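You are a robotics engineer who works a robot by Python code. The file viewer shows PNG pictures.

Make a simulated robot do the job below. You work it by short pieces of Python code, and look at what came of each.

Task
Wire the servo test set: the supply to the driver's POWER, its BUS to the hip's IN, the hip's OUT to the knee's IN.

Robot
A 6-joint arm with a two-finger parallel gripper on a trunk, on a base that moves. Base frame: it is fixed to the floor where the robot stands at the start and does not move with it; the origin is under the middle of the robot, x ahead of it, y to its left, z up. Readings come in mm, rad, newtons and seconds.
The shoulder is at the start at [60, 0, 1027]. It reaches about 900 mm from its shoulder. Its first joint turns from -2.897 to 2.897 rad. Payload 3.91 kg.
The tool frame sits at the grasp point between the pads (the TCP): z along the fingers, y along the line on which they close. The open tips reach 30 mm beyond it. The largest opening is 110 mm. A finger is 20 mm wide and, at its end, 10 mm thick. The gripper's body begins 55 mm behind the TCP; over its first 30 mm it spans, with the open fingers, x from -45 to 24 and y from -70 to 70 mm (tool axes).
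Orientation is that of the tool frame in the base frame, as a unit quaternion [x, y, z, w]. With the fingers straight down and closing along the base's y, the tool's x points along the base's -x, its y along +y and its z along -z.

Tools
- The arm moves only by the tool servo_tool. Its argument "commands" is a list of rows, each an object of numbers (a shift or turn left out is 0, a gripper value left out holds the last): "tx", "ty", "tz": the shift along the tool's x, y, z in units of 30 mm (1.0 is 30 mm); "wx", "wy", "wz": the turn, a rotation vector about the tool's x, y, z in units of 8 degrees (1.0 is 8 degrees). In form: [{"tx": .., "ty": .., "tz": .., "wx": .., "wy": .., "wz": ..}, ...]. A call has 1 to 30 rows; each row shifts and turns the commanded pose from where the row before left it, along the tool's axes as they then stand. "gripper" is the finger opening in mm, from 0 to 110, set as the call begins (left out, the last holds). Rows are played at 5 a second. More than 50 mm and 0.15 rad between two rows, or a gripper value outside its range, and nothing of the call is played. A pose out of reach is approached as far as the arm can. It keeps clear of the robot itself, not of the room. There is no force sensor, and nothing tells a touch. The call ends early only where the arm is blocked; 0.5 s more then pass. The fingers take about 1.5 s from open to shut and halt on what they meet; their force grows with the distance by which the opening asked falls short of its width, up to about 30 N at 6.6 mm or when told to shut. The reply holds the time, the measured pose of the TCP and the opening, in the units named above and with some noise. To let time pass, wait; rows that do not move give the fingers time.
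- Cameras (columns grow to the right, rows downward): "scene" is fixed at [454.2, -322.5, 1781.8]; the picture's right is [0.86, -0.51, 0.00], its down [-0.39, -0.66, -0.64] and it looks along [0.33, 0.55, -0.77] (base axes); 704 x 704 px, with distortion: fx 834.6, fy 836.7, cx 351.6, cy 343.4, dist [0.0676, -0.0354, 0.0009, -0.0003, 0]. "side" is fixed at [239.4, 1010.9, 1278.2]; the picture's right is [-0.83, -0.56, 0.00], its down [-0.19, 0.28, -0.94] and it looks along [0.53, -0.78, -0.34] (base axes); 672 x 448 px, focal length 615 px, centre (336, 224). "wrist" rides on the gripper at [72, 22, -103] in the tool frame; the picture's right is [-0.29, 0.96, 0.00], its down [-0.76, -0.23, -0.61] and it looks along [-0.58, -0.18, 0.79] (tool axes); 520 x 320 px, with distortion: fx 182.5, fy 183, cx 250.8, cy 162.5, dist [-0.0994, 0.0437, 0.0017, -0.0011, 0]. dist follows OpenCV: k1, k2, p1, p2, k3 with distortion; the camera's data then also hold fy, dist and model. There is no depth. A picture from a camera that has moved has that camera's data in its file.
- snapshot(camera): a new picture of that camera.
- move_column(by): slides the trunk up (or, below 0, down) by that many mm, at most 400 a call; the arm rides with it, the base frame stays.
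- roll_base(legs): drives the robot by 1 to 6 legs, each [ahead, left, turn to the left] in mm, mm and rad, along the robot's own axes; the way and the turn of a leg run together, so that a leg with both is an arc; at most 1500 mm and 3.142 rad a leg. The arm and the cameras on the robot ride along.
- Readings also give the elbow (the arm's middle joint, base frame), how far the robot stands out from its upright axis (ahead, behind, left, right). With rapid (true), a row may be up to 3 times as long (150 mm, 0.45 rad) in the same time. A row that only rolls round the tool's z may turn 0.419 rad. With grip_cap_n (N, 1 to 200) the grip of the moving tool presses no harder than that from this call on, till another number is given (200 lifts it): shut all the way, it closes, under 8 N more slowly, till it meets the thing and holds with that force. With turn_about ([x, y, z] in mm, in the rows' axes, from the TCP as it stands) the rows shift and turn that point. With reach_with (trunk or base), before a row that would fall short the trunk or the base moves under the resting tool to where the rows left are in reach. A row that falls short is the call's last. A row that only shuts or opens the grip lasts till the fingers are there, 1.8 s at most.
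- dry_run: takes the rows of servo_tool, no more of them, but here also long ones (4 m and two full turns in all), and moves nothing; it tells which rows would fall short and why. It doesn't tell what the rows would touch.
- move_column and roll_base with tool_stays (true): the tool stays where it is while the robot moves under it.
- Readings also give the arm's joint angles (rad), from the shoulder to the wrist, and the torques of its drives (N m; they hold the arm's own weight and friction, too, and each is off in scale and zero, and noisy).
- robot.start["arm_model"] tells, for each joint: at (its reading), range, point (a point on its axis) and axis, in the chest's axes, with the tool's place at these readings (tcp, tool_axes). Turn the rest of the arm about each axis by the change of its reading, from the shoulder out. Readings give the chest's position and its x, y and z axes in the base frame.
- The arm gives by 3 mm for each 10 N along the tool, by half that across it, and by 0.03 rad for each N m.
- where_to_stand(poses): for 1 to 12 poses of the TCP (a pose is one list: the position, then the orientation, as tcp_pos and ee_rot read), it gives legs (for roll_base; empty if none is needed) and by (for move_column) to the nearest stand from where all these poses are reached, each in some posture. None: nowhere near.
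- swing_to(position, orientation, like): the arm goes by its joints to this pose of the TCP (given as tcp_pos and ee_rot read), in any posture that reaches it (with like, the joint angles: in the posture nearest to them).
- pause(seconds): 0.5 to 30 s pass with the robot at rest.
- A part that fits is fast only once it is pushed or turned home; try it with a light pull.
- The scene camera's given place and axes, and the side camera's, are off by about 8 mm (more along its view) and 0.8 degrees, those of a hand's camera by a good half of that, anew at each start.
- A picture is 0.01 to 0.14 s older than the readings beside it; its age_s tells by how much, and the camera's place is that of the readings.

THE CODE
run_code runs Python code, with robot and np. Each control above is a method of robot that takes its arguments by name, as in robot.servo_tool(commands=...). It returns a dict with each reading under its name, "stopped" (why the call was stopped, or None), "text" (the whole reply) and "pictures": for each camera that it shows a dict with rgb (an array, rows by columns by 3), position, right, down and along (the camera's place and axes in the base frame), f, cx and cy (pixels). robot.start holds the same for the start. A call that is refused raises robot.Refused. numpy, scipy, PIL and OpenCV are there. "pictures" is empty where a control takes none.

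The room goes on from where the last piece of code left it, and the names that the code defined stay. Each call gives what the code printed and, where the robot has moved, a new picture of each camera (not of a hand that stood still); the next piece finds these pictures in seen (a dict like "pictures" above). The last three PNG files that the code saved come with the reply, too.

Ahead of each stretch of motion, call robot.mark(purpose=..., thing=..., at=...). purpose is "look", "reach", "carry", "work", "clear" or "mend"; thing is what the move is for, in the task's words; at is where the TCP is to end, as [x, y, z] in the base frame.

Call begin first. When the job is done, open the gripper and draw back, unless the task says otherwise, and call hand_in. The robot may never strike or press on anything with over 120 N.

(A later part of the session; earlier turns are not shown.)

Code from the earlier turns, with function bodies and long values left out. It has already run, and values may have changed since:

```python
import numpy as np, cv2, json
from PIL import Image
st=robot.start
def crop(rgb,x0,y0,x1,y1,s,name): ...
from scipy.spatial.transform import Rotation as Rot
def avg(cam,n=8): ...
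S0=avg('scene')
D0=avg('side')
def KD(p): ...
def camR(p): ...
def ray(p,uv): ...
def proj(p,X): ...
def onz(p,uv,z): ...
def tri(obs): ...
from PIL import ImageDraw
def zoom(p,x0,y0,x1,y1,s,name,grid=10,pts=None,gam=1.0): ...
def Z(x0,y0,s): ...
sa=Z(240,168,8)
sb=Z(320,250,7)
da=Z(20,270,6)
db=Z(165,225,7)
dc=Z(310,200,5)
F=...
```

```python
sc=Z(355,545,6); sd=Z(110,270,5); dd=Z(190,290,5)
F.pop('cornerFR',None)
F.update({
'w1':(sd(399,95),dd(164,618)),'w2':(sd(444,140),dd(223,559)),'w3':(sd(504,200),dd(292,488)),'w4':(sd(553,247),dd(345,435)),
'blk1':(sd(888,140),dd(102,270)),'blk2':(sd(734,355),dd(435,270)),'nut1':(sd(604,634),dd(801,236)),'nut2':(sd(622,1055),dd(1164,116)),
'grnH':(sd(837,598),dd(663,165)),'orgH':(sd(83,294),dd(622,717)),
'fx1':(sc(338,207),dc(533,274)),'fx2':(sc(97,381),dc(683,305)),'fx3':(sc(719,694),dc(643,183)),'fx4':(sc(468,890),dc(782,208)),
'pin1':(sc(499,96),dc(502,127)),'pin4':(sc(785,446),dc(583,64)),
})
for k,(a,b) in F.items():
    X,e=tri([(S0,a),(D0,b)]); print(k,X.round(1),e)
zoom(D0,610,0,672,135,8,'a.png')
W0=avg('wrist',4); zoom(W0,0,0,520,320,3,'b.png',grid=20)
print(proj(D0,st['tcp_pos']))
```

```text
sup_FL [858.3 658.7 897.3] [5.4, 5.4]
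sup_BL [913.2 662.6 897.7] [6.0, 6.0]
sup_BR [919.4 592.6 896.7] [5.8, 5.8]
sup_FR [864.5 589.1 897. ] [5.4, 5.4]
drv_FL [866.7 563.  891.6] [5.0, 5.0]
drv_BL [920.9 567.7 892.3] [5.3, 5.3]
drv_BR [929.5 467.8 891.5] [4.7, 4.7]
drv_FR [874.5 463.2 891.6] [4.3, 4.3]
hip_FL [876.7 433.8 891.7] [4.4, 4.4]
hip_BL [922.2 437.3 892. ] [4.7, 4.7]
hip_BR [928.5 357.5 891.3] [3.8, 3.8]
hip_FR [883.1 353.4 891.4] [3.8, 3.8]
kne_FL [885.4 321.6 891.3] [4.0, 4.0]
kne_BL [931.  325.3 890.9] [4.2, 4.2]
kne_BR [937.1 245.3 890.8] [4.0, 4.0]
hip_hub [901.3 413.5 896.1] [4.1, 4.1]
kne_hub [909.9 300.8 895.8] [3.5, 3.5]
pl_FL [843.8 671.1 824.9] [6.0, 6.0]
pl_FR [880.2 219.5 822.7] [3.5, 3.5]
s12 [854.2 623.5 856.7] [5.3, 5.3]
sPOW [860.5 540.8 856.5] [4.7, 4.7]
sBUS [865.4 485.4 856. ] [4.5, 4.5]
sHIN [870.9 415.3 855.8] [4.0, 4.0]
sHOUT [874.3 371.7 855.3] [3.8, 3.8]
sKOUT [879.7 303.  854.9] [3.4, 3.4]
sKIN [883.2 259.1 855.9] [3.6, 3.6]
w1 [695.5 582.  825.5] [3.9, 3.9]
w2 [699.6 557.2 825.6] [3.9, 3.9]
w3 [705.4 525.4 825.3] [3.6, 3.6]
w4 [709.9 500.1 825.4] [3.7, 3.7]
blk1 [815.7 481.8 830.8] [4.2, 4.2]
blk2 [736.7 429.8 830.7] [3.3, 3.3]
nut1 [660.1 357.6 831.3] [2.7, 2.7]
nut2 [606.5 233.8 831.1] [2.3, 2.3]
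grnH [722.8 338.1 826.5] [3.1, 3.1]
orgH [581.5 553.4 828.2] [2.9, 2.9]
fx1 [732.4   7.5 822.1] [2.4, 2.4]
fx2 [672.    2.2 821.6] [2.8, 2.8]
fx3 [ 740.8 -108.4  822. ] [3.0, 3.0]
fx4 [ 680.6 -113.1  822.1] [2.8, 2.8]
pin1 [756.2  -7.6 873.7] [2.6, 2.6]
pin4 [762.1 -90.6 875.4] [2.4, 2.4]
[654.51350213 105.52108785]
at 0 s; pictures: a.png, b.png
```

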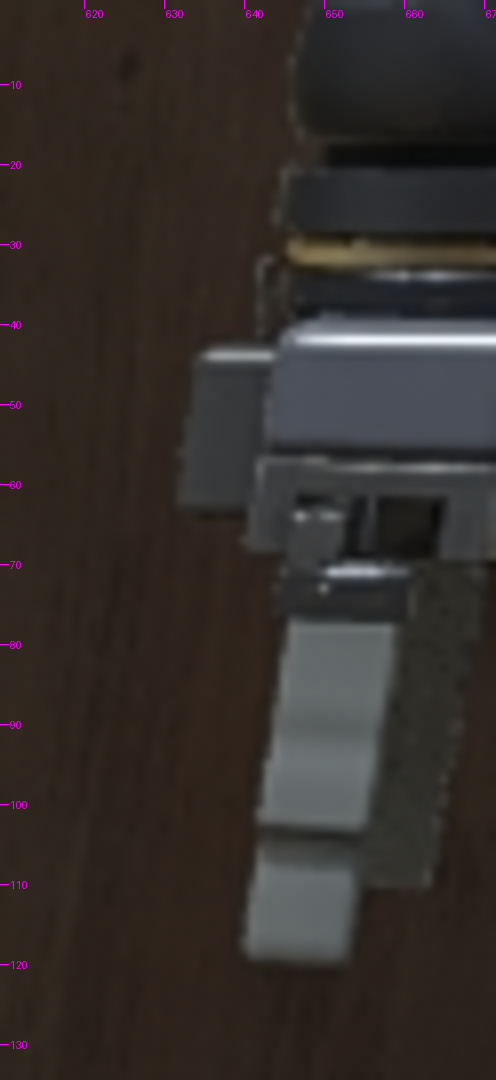

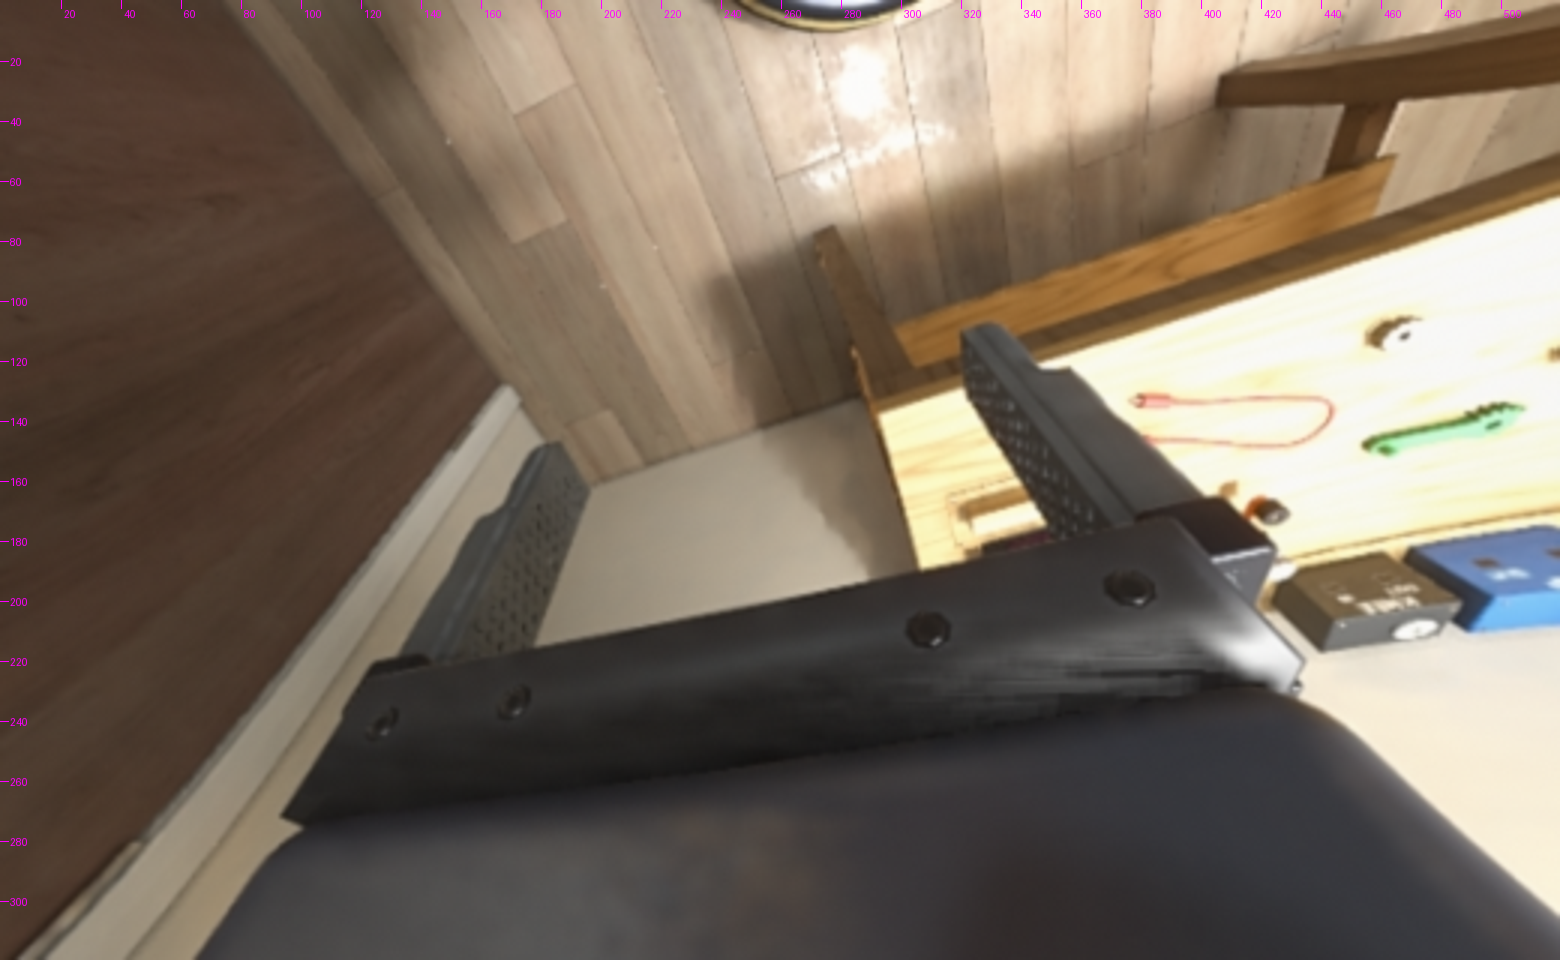

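```python
from scipy.optimize import least_squares
def adj(p,d):
    q=dict(p); R=camR(p)@Rot.from_rotvec(d[3:6]).as_matrix().T
    q['position']=np.array(p['position'])+d[:3]; q['right'],q['down'],q['along']=R; return q
names=list(F); X0=np.array([tri([(S0,F[k][0]),(D0,F[k][1])])[0] for k in names])
tips=[([399.3,-172.9,1076.7],(639.8,119.2)),([379.3,-172.9,1076.7],(653.0,119.5)),([379.3,-292.9,1076.7],(663.0,110.2))]
print([proj(D0,t[0]).round(1) for t in tips])
lev=[['drv_FL','drv_BL','drv_BR','drv_FR','hip_FL','hip_BL','hip_BR','hip_FR','kne_FL','kne_BL','kne_BR'],['s12','sPOW','sBUS','sHIN','sHOUT','sKOUT','sKIN'],['w1','w2','w3','w4'],['blk1','blk2'],['nut1','nut2'],['fx1','fx2','fx3','fx4'],['pl_FL','pl_FR']]
def res(v):
    a=adj(S0,v[:6]);b=adj(D0,v[6:12]);X=v[12:].reshape(-1,3)
    r=[((proj(a,X)-np.array([F[k][0] for k in names]))/.3).ravel(),((proj(b,X)-np.array([F[k][1] for k in names]))/.3).ravel()]
    r+= [v[:3]/6,v[3:6]/.009,v[6:9]/6,v[9:12]/.009]
    for t in tips: r.append((proj(b,t[0])-t[1])/.7)
    for g in lev:
        z=np.array([X[names.index(k),2] for k in g]); r.append((z-z.mean())/.2)
    return np.concatenate(r)
s=least_squares(res,np.r_[np.zeros(12),X0.ravel()],x_scale='jac'); v=s.x
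print(v[:12].round(4),s.cost)
S1=adj(S0,v[:6]);D1=adj(D0,v[6:12]); XM={k:x for k,x in zip(names,v[12:].reshape(-1,3))}
for k in names: print(k,XM[k].round(1))
def top(p,z,x0,x1,y0,y1,s,name,grid=50):
    xs=np.arange(x1,x0,-1/s); ys=np.arange(y1,y0,-1/s)
    YY,XX=np.meshgrid(ys,xs); uv=proj(p,np.c_[XX.ravel(),YY.ravel(),np.full(XX.size,z)]).reshape(*XX.shape,2).astype(np.float32)
    im=Image.fromarray(cv2.remap(p['rgb'],uv[...,0],uv[...,1],cv2.INTER_CUBIC)); d=ImageDraw.Draw(im)
    for x in range(int(x0//grid+1)*grid,int(x1),grid):
        for y in range(int(y0//grid+1)*grid,int(y1),grid):
            X=(y1-y)*s;Y=(x1-x)*s; d.line([(X-3,Y),(X+3,Y)],fill=(255,0,255));d.line([(X,Y-3),(X,Y+3)],fill=(255,0,255))
        d.text((2,(x1-x)*s-5),str(x),fill=(255,0,255))
    for y in range(int(y0//grid+1)*grid,int(y1),grid): d.text(((y1-y)*s-8,2),str(y),fill=(255,0,255))
    im.save(name)
top(S1,820,480,1020,-200,750,1.6,'a.png')
```

```text
[array([639.4, 127.1]), array([652. , 128.3]), array([662.2, 118.3])]
[-2.3860e+00 -6.0140e-01 -6.6600e-01 -1.3900e-02  2.6000e-03 -6.9000e-03
 -2.6928e+00  7.4370e-01 -5.2888e+00  7.6000e-03 -2.9000e-03  7.0000e-04] 13.81457772079176
sup_FL [867.3 653.  878.6]
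sup_BL [923.  657.  878.9]
sup_BR [928.6 586.2 878.4]
sup_FR [872.9 582.6 878.7]
drv_FL [874.8 556.2 873.7]
drv_BL [930.  561.1 873.8]
drv_BR [937.8 460.4 873.8]
drv_FR [882.  455.7 873.8]
hip_FL [884.2 426.1 873.9]
hip_BL [930.4 429.7 873.9]
hip_BR [936.1 349.3 873.8]
hip_FR [890.  345.2 873.8]
kne_FL [892.3 313.2 873.8]
kne_BL [938.4 316.8 873.8]
kne_BR [944.2 236.3 873.7]
hip_hub [908.8 405.7 878.6]
kne_hub [916.9 292.3 878.5]
pl_FL [853.3 665.6 803.9]
pl_FR [887.  210.1 803.9]
s12 [863.1 617.4 837.2]
sPOW [868.9 533.8 837.3]
sBUS [873.3 478.  837.3]
sHIN [878.4 407.4 837.3]
sHOUT [881.5 363.4 837.2]
sKOUT [886.4 294.2 837.2]
sKIN [890.1 250.3 837.3]
w1 [701.9 575.2 805.7]
w2 [706.  550.2 805.8]
w3 [711.6 518.1 805.8]
w4 [716.  492.6 805.8]
blk1 [823.  474.3 811.7]
blk2 [742.5 421.9 811.8]
nut1 [664.4 349.4 812.9]
nut2 [609.3 225.2 813. ]
grnH [727.9 329.7 807.9]
orgH [586.1 546.2 808.6]
fx1 [736.3  -3.  802.7]
fx2 [675.   -8.  802.6]
fx3 [ 744.8 -120.2  802.6]
fx4 [ 683.5 -124.6  802.6]
pin1 [760.3 -17.8 855.7]
pin4 [ 766.1 -101.7  856.9]
at 0 s; pictures: a.png
```

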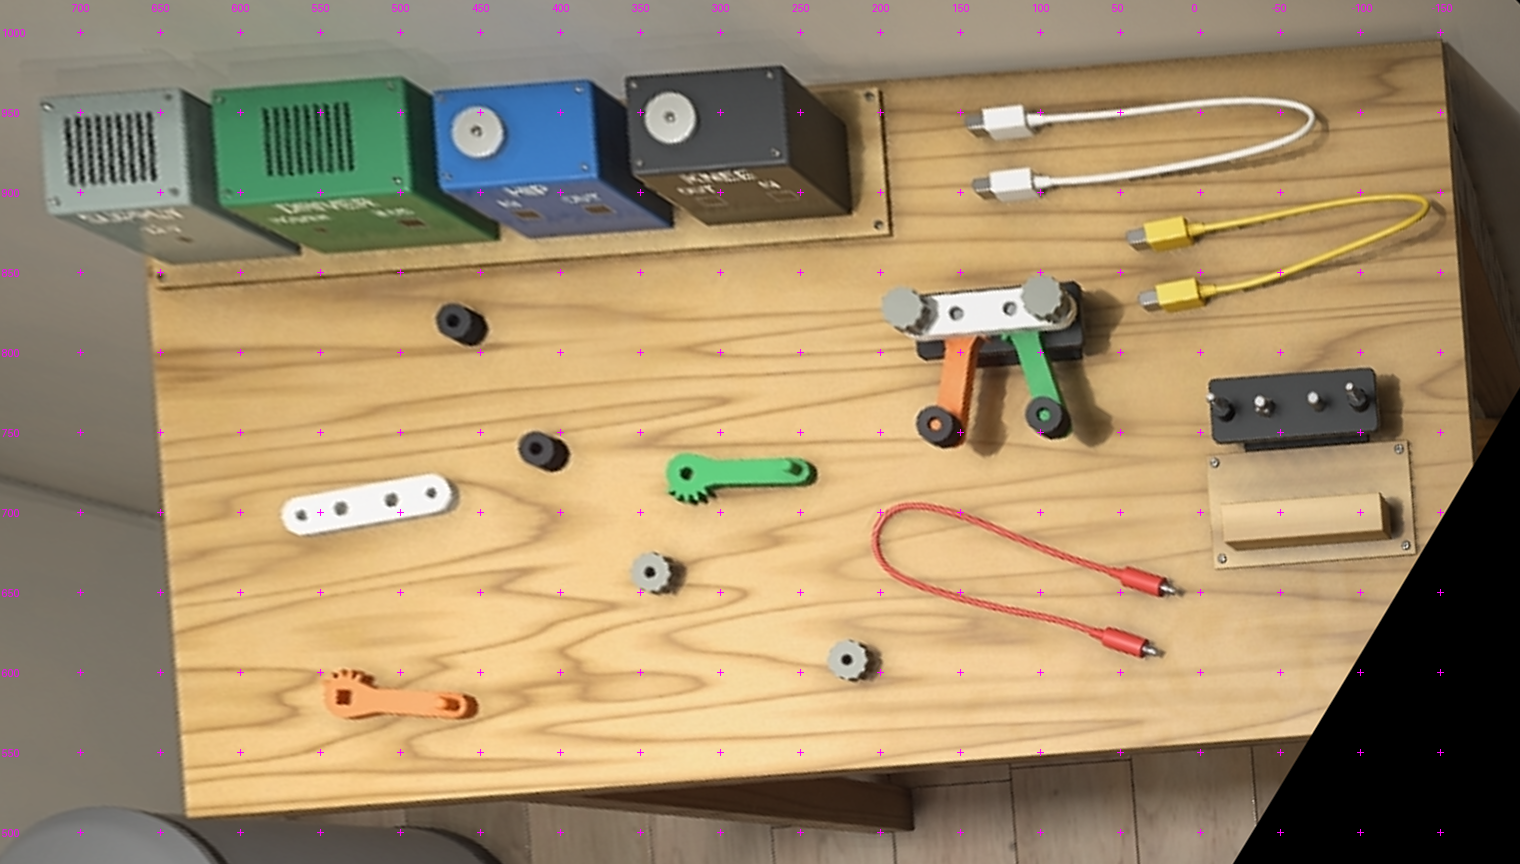

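```python
top(S1,805,480,1020,-200,750,1.6,'a.png')
ua=Z(440,395,12); ub=Z(440,475,12); uc=Z(285,550,12)
def rect(pts,z):
    Q=np.array([onz(S1,q,z) for q in pts]); print(Q.round(1).tolist(), 'c',Q.mean(0).round(1), [round(np.linalg.norm(Q[i]-Q[(i+1)%4]),1) for i in range(4)]); return Q
for nm,pts in dict(W1=[ua(470,289),ua(547,229),ua(696,374),ua(620,433)],W2=[ua(216,466),ua(291,407),ua(445,557),ua(365,615)],Y1=[ub(507,288),ub(584,226),ub(756,389),ub(680,452)],Y2=[ub(256,515),ub(333,448),ub(507,615),ub(428,683)]).items():
    print(nm); Q=rect(pts,814); d=(Q[0]+Q[1]-Q[2]-Q[3]); print(' dir',np.degrees(np.arctan2(d[1],d[0])))
for nm,pts in dict(R1=[uc(180,345),uc(296,315),uc(348,562),uc(230,592)],R2=[uc(565,258),uc(682,226),uc(742,462),uc(622,494)]).items():
    print(nm); Q=rect(pts,807); d=-(Q[0]+Q[1]-Q[2]-Q[3]); print(' dir',np.degrees(np.arctan2(d[1],d[0])))
print(tri([(S1,(583,537)),(D1,dc(192,98))]),tri([(S1,(590,605)),(D1,dc(384,62))]))
print('table corners',onz(S1,(56,305),800),onz(S1,(660,571),800),onz(D1,dc(1088,233),800), onz(D1,da(8,776),800))
```

```text
W1
[[942.4, 137.1, 814.0], [955.1, 139.3, 814.0], [957.7, 114.5, 814.0], [945.3, 112.5, 814.0]] c [950.1 125.8 814. ] [np.float64(12.8), np.float64(24.9), np.float64(12.5), np.float64(24.8)]
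 dir 96.26563527986787
W2
[[903.1, 132.6, 814.0], [915.2, 134.7, 814.0], [918.2, 109.4, 814.0], [905.9, 107.9, 814.0]] c [910.6 121.1 814. ] [np.float64(12.2), np.float64(25.4), np.float64(12.4), np.float64(24.9)]
 dir 96.64673407575458
Y1
[[871.7, 35.9, 814.0], [883.3, 37.7, 814.0], [887.2, 12.7, 814.0], [875.7, 11.0, 814.0]] c [879.5  24.3 814. ] [np.float64(11.8), np.float64(25.3), np.float64(11.6), np.float64(25.3)]
 dir 99.09608955606606
Y2
[[832.7, 28.1, 814.0], [844.3, 30.2, 814.0], [848.6, 5.3, 814.0], [836.8, 3.3, 814.0]] c [840.6  16.8 814. ] [np.float64(11.8), np.float64(25.3), np.float64(11.9), np.float64(25.1)]
 dir 99.49256976130184
R1
[[619.4, 66.4, 807.0], [631.0, 63.1, 807.0], [622.9, 38.0, 807.0], [611.3, 41.5, 807.0]] c [621.2  52.2 807. ] [np.float64(12.1), np.float64(26.3), np.float64(12.1), np.float64(26.2)]
 dir -107.90209992587954
R2
[[657.4, 54.1, 807.0], [669.4, 50.9, 807.0], [661.9, 26.4, 807.0], [649.9, 29.8, 807.0]] c [659.6  40.3 807. ] [np.float64(12.4), np.float64(25.6), np.float64(12.5), np.float64(25.4)]
 dir -107.18517944458894
(array([944.2808655 , -72.91918372, 817.10514638]), [1.8, 1.8]) (array([ 888.48797821, -144.40817731,  824.69826647]), [3.3, 3.3])
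table corners [512.8320548  653.62526319 800.        ] [1005.73608796 -149.67036042  800.        ] [ 570.33466979 -172.55506682  800.        ] [941.84911935 691.02003    800.        ]
at 0 s; pictures: a.png
```

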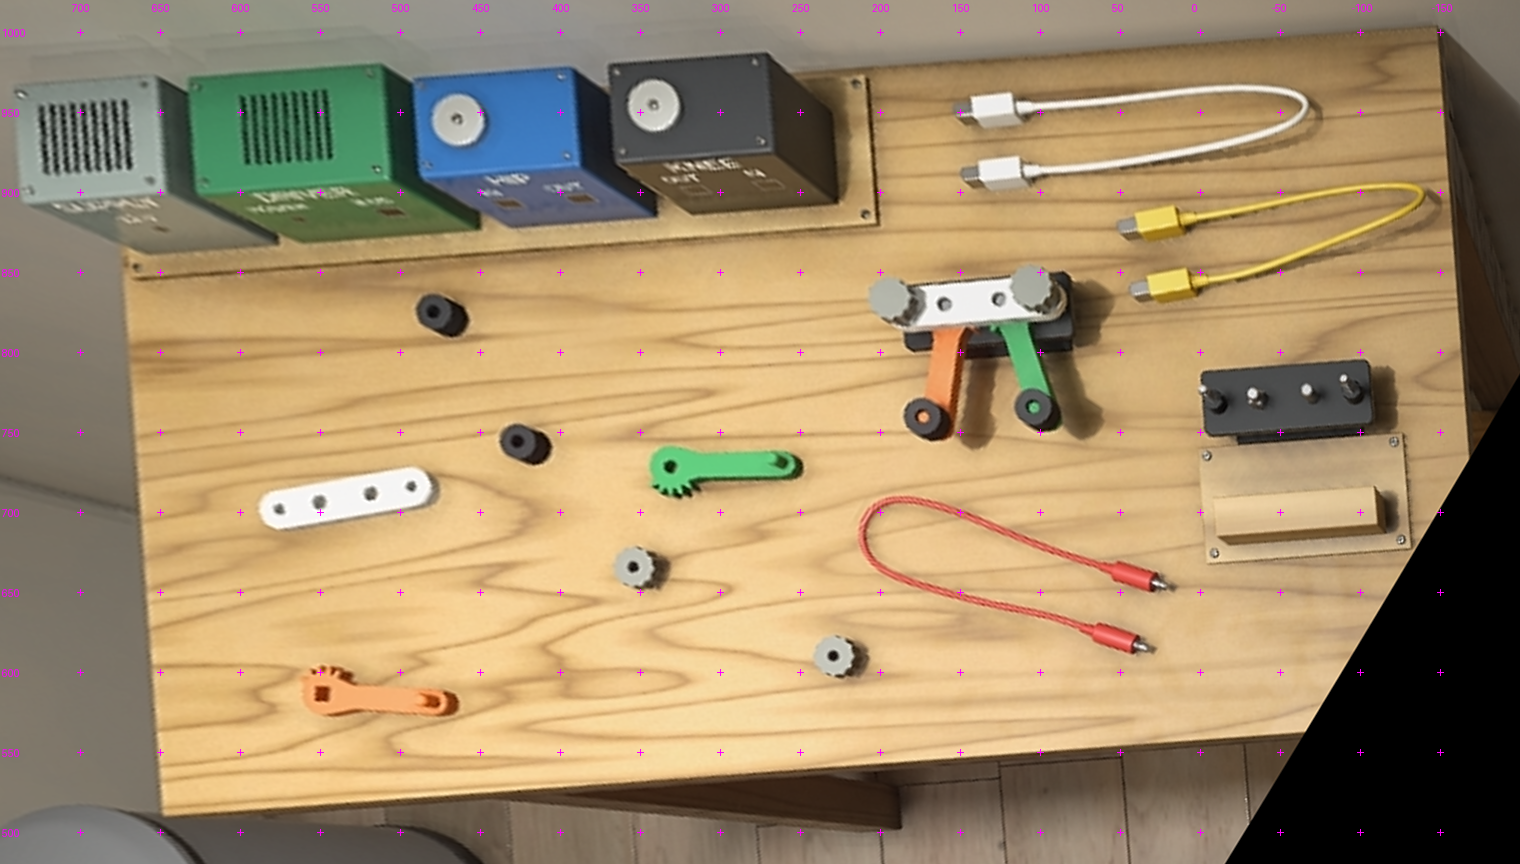

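```python
R0=Rot.from_quat([0,1,0,0])
def Ryaw(deg,tilt=None):
    R=Rot.from_euler('z',deg,degrees=True)*R0
    if tilt is not None: R=Rot.from_rotvec(np.radians(tilt))*R
    return R
def pose(p,R): return [float(x) for x in p]+[float(x) for x in R.as_quat()]
L=[robot.snapshot(camera='wrist') for i in range(10)]
print(L[0].keys())
for k in ['tcp_pos','ee_rot','gripper_width','joint angles','joint torques','robot x, y, heading','chest position']:
    a=np.array([r[k] for r in L]); print(k,a.mean(0).round(3),a.std(0).round(3))
print(np.array([r['pictures']['wrist']['position'] for r in L]).std(0), L[-1]['time_s'])
ps=[pose([621,55,832],Ryaw(-108)),pose([621,55,1230],Ryaw(-108)),pose([850,616,863],Ryaw(4.5)),pose([841,14,832],Ryaw(99)),pose([911,118,832],Ryaw(96,[0,-10,0])),pose([860,30,1180],Ryaw(99)),pose([900,120,1220],Ryaw(96,[0,-15,0]))]
r=robot.where_to_stand(poses=ps); print(r['text'])
# floor things
print('bin',onz(S1,(60,440),0),onz(S1,(85,400),0),'leg',onz(S1,(172,546),0),onz(S1,(188,538),0))
print('wrist: legs',onz(W0,(275,76),0),onz(W0,(406,30),0),'base rim',onz(W0,(280,9),100))
zoom(D0,380,240,560,448,4,'a.png',gam=.6); zoom(S0,0,250,330,704,2,'b.png',gam=.6,grid=20)
```

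```text
dict_keys(['stopped', 'text', 'taken', 'pictures'])
Traceback (most recent call last):
  File "code9", line 11, in <module>
    a=np.array([r[k] for r in L]); print(k,a.mean(0).round(3),a.std(0).round(3))
                ~^^^
KeyError: 'tcp_pos'
at 0 s; pictures: none, as the robot has not moved
```

```python
print(L[0]['text'],L[0]['taken'])
print(np.array([r['pictures']['wrist']['position'] for r in L]))
print(np.array([r['pictures']['wrist']['along'] for r in L]))
ps=[pose([621,55,832],Ryaw(-108)),pose([621,55,1230],Ryaw(-108)),pose([850,616,863],Ryaw(4.5)),pose([841,14,832],Ryaw(99)),pose([911,118,832],Ryaw(96,[0,-10,0])),pose([860,30,1180],Ryaw(99)),pose([900,120,1220],Ryaw(96,[0,-15,0]))]
r=robot.where_to_stand(poses=ps); print(r)
print('bin',onz(S1,(60,440),0),onz(S1,(85,400),0),'leg',onz(S1,(172,546),0),onz(S1,(188,538),0))
print('wrist: legs',onz(W0,(275,76),0),onz(W0,(406,30),0),'base rim',onz(W0,(280,9),100))
zoom(D0,380,240,560,448,4,'a.png',gam=.6); zoom(S0,0,250,330,704,2,'b.png',gam=.6,grid=20)
print([m for m in dir(robot) if not m.startswith('_')])
```

```text
taken 
[[ 315.7 -217.1 1210.2]
 [ 315.7 -217.1 1210.2]
 [ 315.7 -217.1 1210.2]
 [ 315.7 -217.1 1210.2]
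 [ 315.7 -217.1 1210.2]
 [ 315.7 -217.1 1210.2]
 [ 315.7 -217.1 1210.2]
 [ 315.7 -217.1 1210.2]
 [ 315.7 -217.1 1210.2]
 [ 315.7 -217.1 1210.2]]
[[ 0.5835 -0.1765 -0.7927]
 [ 0.5835 -0.1765 -0.7927]
 [ 0.5835 -0.1765 -0.7927]
 [ 0.5835 -0.1765 -0.7927]
 [ 0.5835 -0.1765 -0.7927]
 [ 0.5835 -0.1765 -0.7927]
 [ 0.5835 -0.1765 -0.7927]
 [ 0.5835 -0.1765 -0.7927]
 [ 0.5835 -0.1765 -0.7927]
 [ 0.5835 -0.1765 -0.7927]]
{'stopped': None, 'text': 'legs: [[375.0, 225.0, 0.0]]\nby: 100.0', 'legs': [[375.0, 225.0, 0.0]], 'by': 100.0, 'pictures': {}}
bin [ 424.43568022 1012.25041634    0.        ] [ 518.47061969 1096.29796235    0.        ] leg [547.38082007 606.931154     0.        ] [586.30596614 606.01238789   0.        ]
wrist: legs [ 599.53096416 -144.18098022    0.        ] [566.09841262 613.6930131    0.        ] base rim [280.94095415 -57.8211211  100.        ]
['Refused', 'start']
at 0 s; pictures: scene, wrist, side, a.png, b.png
```

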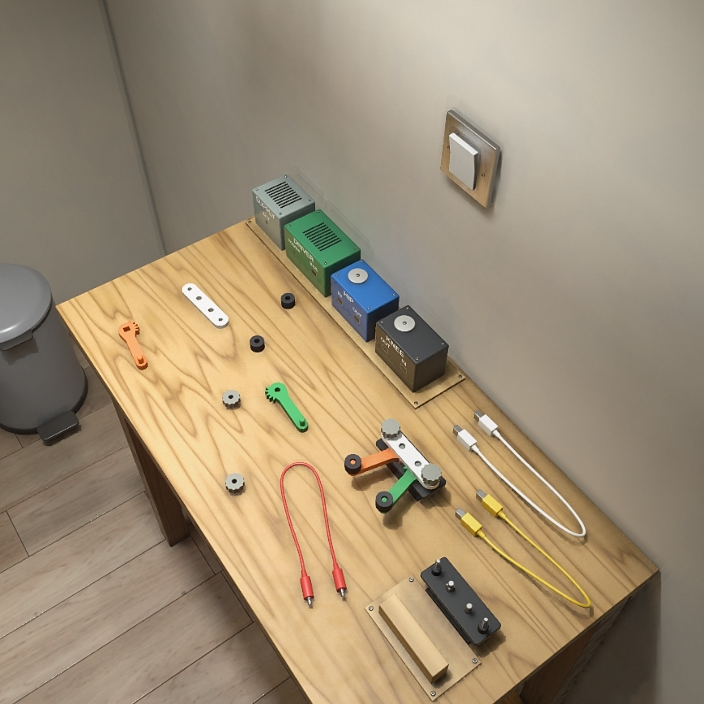

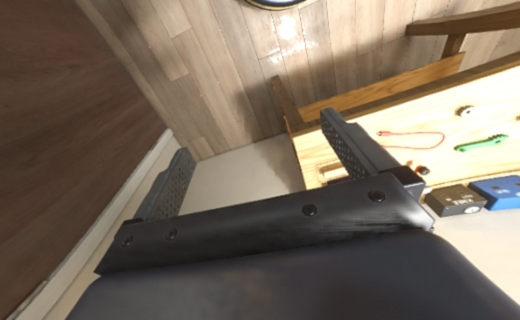

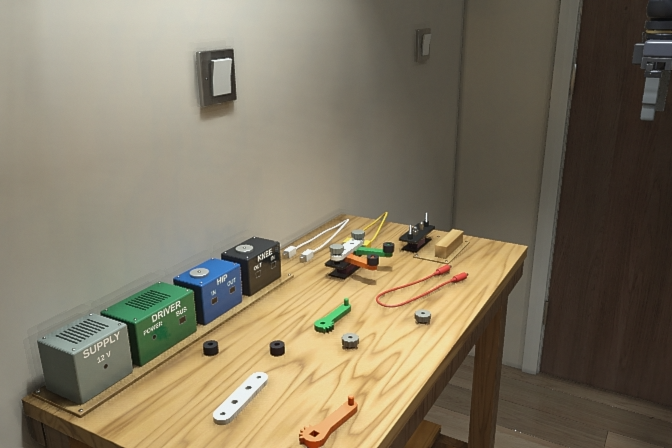

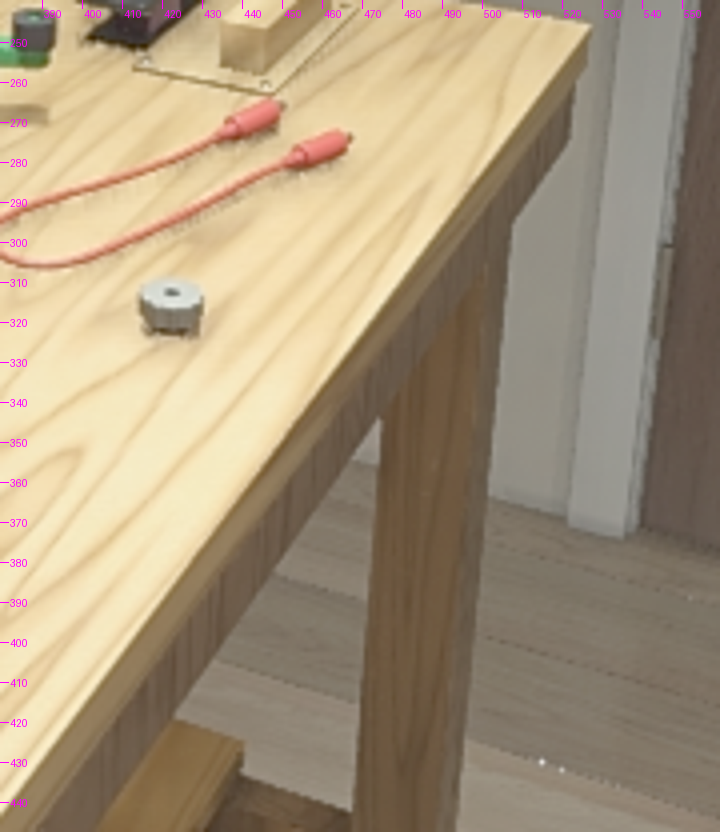

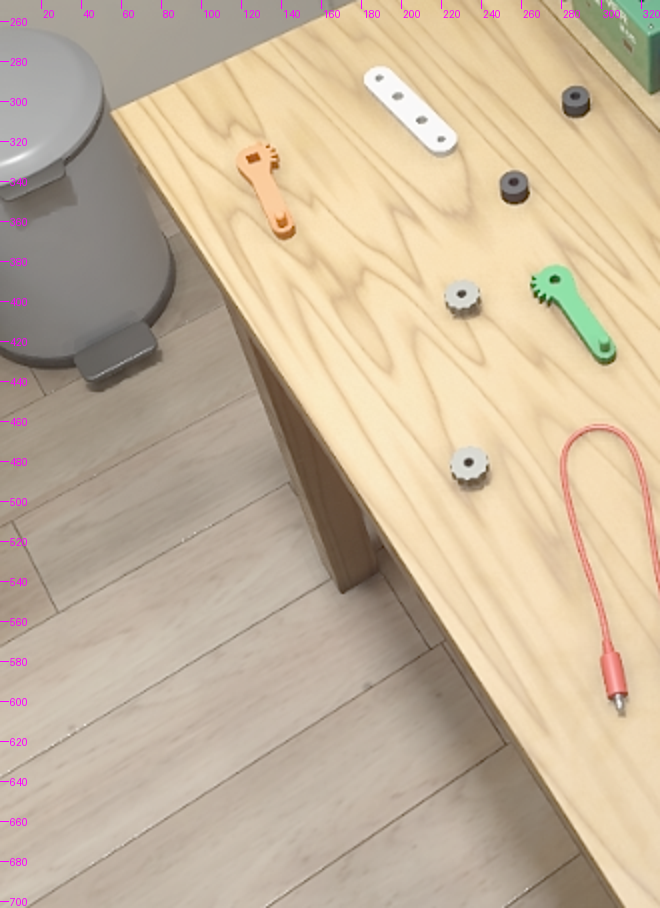

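```python
print('shelf',tri([(W0,(298,109)),(D1,(441,425))]))
LOG=[]
def rec(r,tag):
    e={k:r[k] for k in r if k not in('text','pictures')}; e['tag']=tag; e['pics']=r['pictures']; LOG.append(e)
    print(tag,{k:e[k] for k in ('stopped','time_s','tcp_pos','ee_rot','gripper_width','joint angles','joint torques','chest position') if k in e})
    return e
robot.mark(purpose='reach',thing='red power lead',at=[659,22,1107])
r=robot.roll_base(legs=[[270,260,0]]); rec(r,'roll'); print(r['text'])
```

```text
shelf (array([697.95300949, -90.87684332, 355.99394487]), [1.2, 1.2])
roll {'stopped': None, 'time_s': 2.5, 'tcp_pos': [658.6, 22.6, 1106.9], 'ee_rot': [-0.002, 1.0, 0.0, 0.0], 'gripper_width': 109.9, 'joint angles': [0.625, 0.295, 0.0, 1.401, 0.0, 1.447, -0.625], 'joint torques': [0.82, -10.39, 0.22, -9.81, -0.05, 0.12, 0.03], 'chest position': [267.4, 258.9, 1026.7]}
time_s: 2.5
tcp_pos: [658.6, 22.6, 1106.9]
ee_rot: [-0.002, 1.0, 0.0, 0.0]
gripper_width: 109.9
joint angles: [0.625, 0.295, 0.0, 1.401, 0.0, 1.447, -0.625]
joint torques: [0.82, -10.39, 0.22, -9.81, -0.05, 0.12, 0.03]
elbow: [390.2, 213.7, 1383.0]
trunk travel left (down, up): [-467.0, 123.0]
robot x, y, heading: [264.8, 259.6, 0.007]
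stands out: [444.0, 296.0, 296.0, 308.0]
chest position: [267.4, 258.9, 1026.7]
chest axes: [[1.0, 0.003, -0.0002], [-0.003, 1.0, 0.0002], [0.0002, -0.0002, 1.0]]
at 2 s; pictures: scene, wrist, side
```

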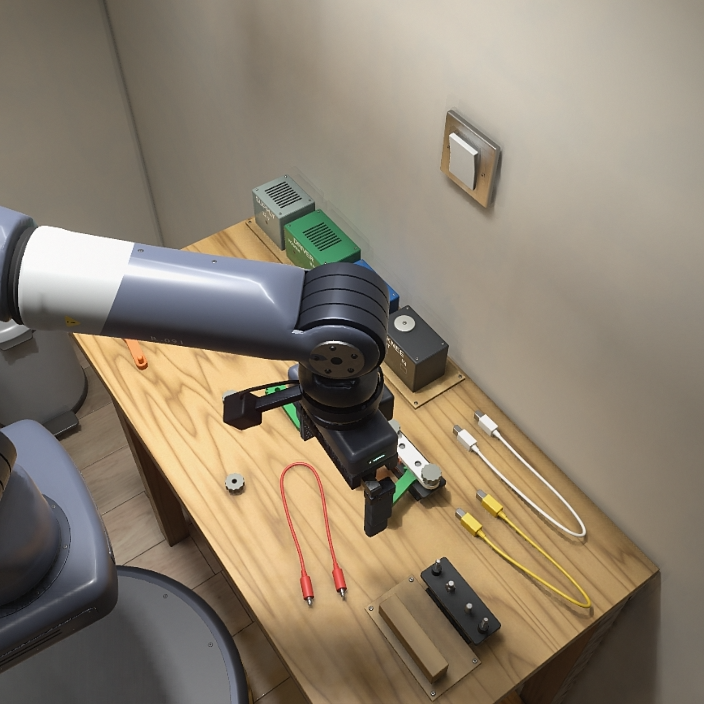

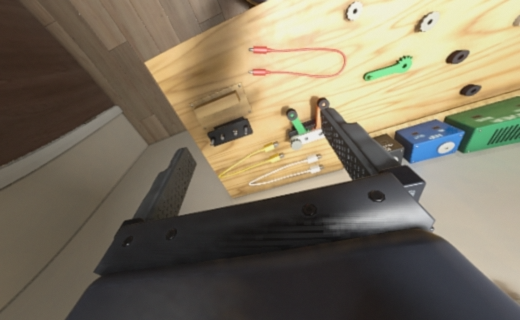

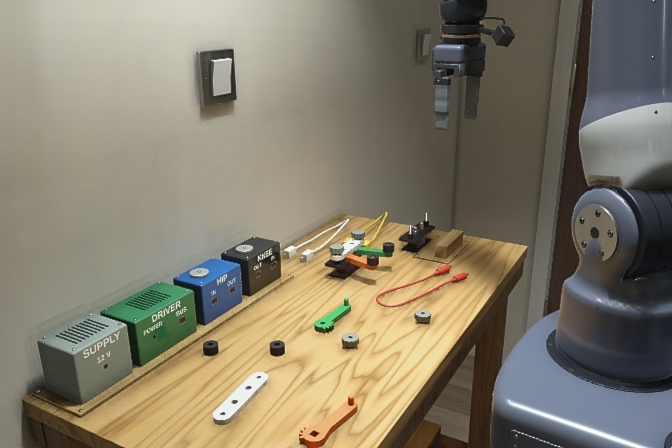

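```python
Sa=avg('scene',4); Da=avg('side',4); Wa=avg('wrist',6)
print({k:v for k,v in Wa.items() if k not in('rgb','all')})
zoom(Da,420,20,525,140,9,'a.png',gam=.7); zoom(Sa,340,440,420,545,10,'b.png',gam=.5); zoom(Wa,180,0,520,200,5,'c.png',grid=20)
```

```text
{'position': array([ 585.3,   43.3, 1208.8]), 'right': array([ 2.868e-01,  9.580e-01, -8.000e-04]), 'down': array([ 0.7616, -0.2275,  0.6069]), 'along': array([ 0.5812, -0.1747, -0.7948]), 'f': 182.5, 'cx': 250.8, 'cy': 162.5, 'fy': 183.0, 'dist': array([-0.0994,  0.0437,  0.0017, -0.0011,  0.    ]), 'model': 'radial', 'age_s': 0.034}
at 2 s; pictures: a.png, b.png, c.png
```

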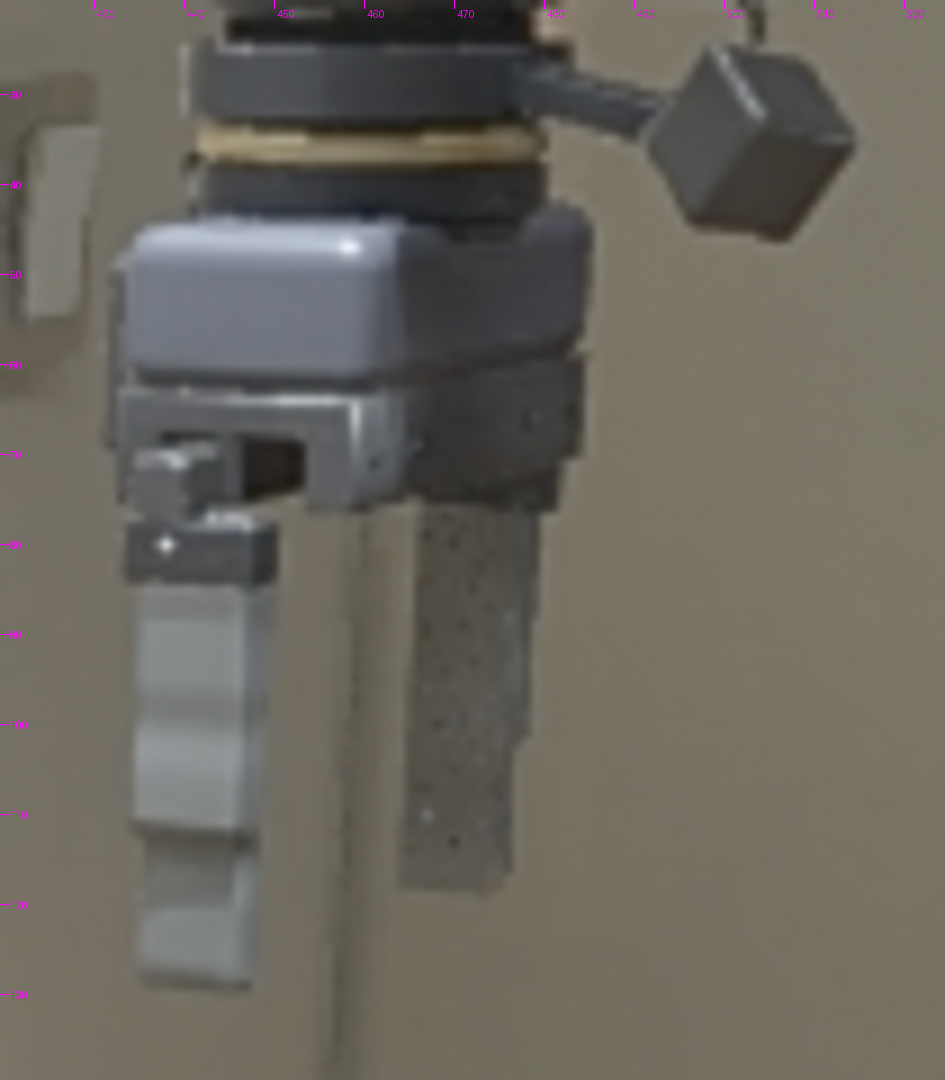

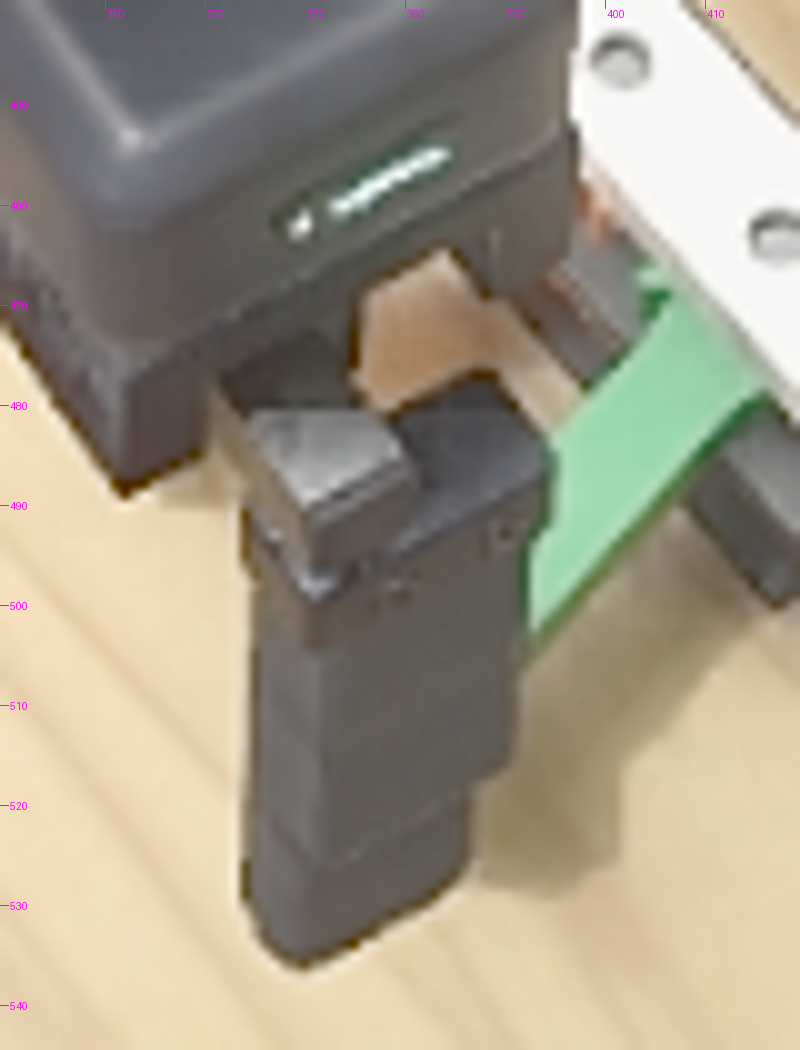

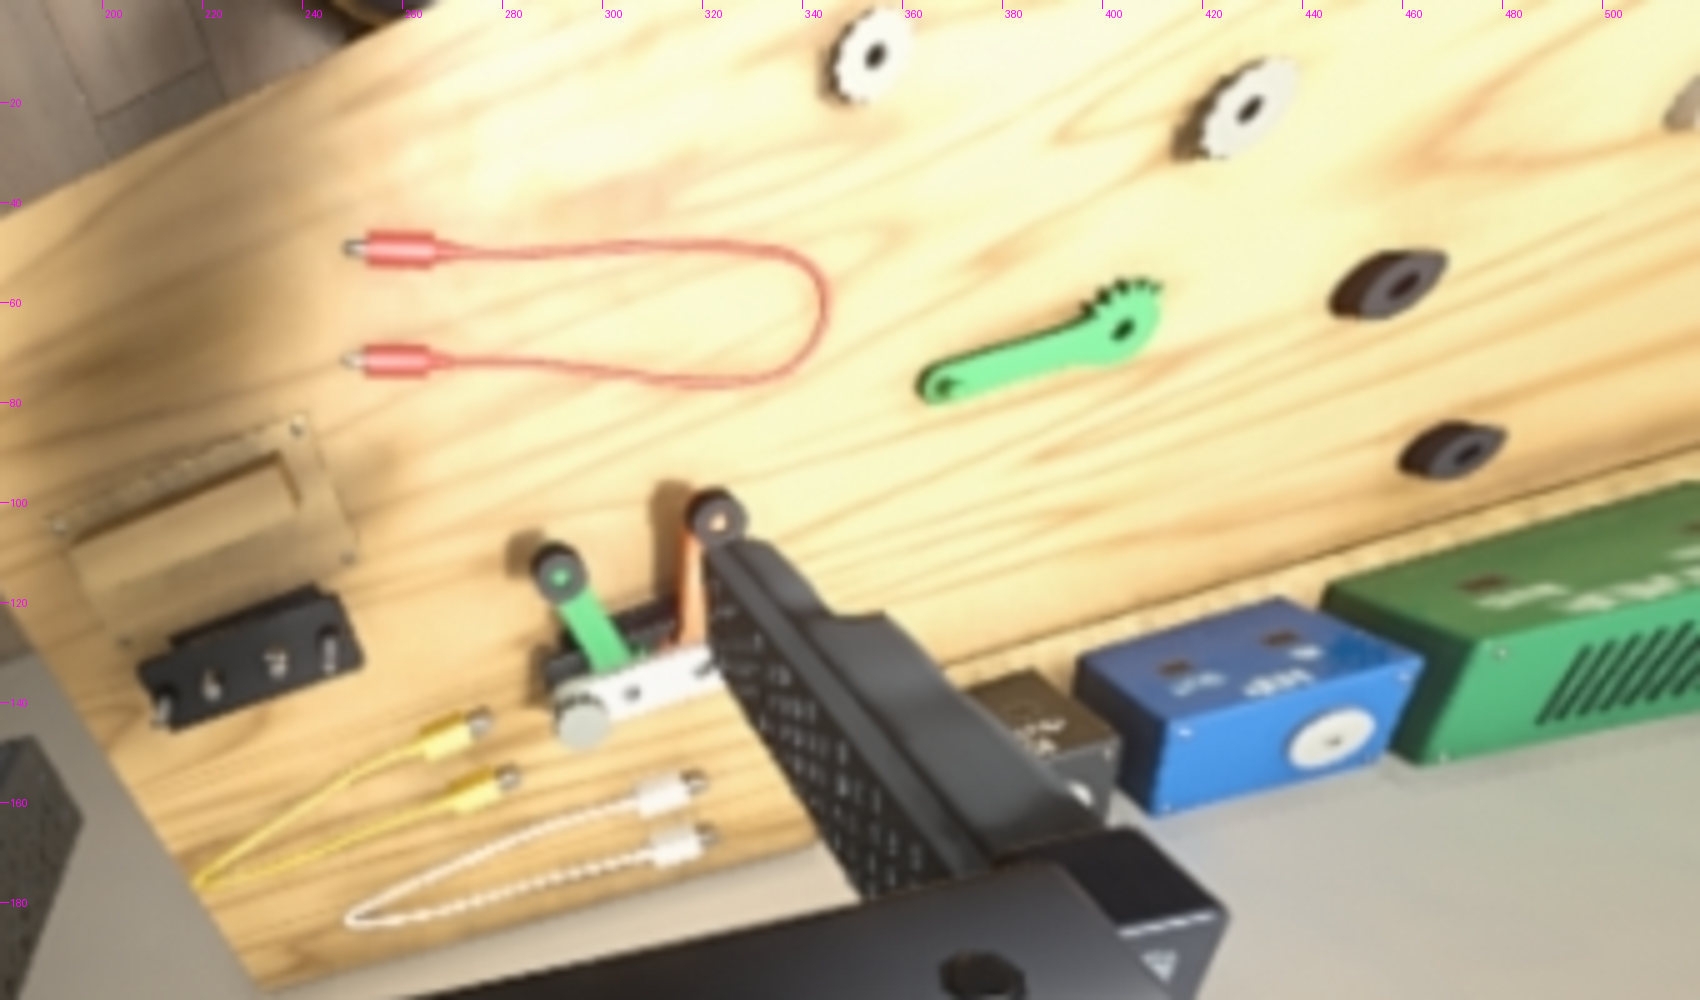

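```python
print({k:v for k,v in seen['wrist'].items() if k in('position','along','right')})
print({k:v for k,v in LOG[-1]['pics']['wrist'].items() if k in('position','along','right')})
zoom(W0,300,95,400,190,10,'a.png',gam=.6); zoom(Wa,120,135,210,230,10,'b.png',gam=.6)
# nominal mount
Rn=np.array([[-0.29,0.96,0],[-0.76,-0.23,-0.61],[-0.58,-0.18,0.79]])
for p,t,q in [(W0,st['tcp_pos'],st['ee_rot']),(Wa,LOG[-1]['tcp_pos'],LOG[-1]['ee_rot'])]:
    R=Rot.from_quat(q).as_matrix(); print(R.T@(p['position']-np.array(t)), (camR(p)@R).round(4))
```

```text
{'position': array([ 585.3,   43.3, 1208.8]), 'right': array([ 2.868e-01,  9.580e-01, -8.000e-04]), 'along': array([ 0.5812, -0.1747, -0.7948])}
Traceback (most recent call last):
  File "code13", line 3, in <module>
    print({k:v for k,v in LOG[-1]['pics']['wrist'].items() if k in('position','along','right')})
                          ~~~~~~~~~~~~~~~^^^^^^^^^
KeyError: 'wrist'
at 2 s; pictures: none, as the robot has not moved
```

```python
zoom(W0,300,95,400,190,10,'a.png',gam=.6); zoom(Wa,120,135,210,230,10,'b.png',gam=.6)
for p,t,q in [(W0,st['tcp_pos'],st['ee_rot']),(Wa,LOG[-1]['tcp_pos'],LOG[-1]['ee_rot'])]:
    R=Rot.from_quat(q).as_matrix(); print(R.T@(p['position']-np.array(t)), (camR(p)@R).round(4))
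AM=st['arm_model']
def fk(q,cp,ca=np.eye(3)):
    R=np.eye(3);t=np.zeros(3)
    for i in range(7):
        ax=np.array(AM['axis'][i]); 
        if np.linalg.norm(ax)<.5: continue
        Ri=Rot.from_rotvec(ax/np.linalg.norm(ax)*(q[i]-AM['at'][i])).as_matrix(); p=np.array(AM['point'][i])
        t=t+R@(p-Ri@p); R=R@Ri
    C=np.array(ca).T
    return C@(R@np.array(AM['tcp'])+t)+cp, C@R@np.array(AM['tool_axes']).T
e=LOG[-1]; print(fk(e['joint angles'],e['chest position'],e['chest axes']))
print(fk(st['joint angles'],st['chest position'],st['chest axes']))
```

```text
[  73.6   20.8 -103.5] [[-2.903e-01  9.569e-01 -6.000e-04]
 [-7.585e-01 -2.304e-01 -6.096e-01]
 [-5.835e-01 -1.765e-01  7.927e-01]]
[  73.21661393   20.99303323 -101.9       ] [[-2.906e-01  9.568e-01  8.000e-04]
 [-7.606e-01 -2.305e-01 -6.069e-01]
 [-5.805e-01 -1.770e-01  7.948e-01]]
(array([ 657.33957014,   22.24762727, 1107.18113639]), array([[-9.99999312e-01, -3.06973185e-03, -1.04567173e-03],
       [-3.07062675e-03,  9.99999390e-01,  9.22318276e-04],
       [ 1.04344229e-03,  9.24891974e-04, -9.99999118e-01]]))
(array([ 389.01142872, -237.50945825, 1108.16362622]), array([[-1.00000006e+00, -6.98826785e-05,  3.78534390e-04],
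       [-7.00212039e-05,  9.99999908e-01, -4.45199256e-04],
       [-3.78493254e-04, -4.45255757e-04, -9.99999959e-01]]))
at 2 s; pictures: a.png, b.png
```

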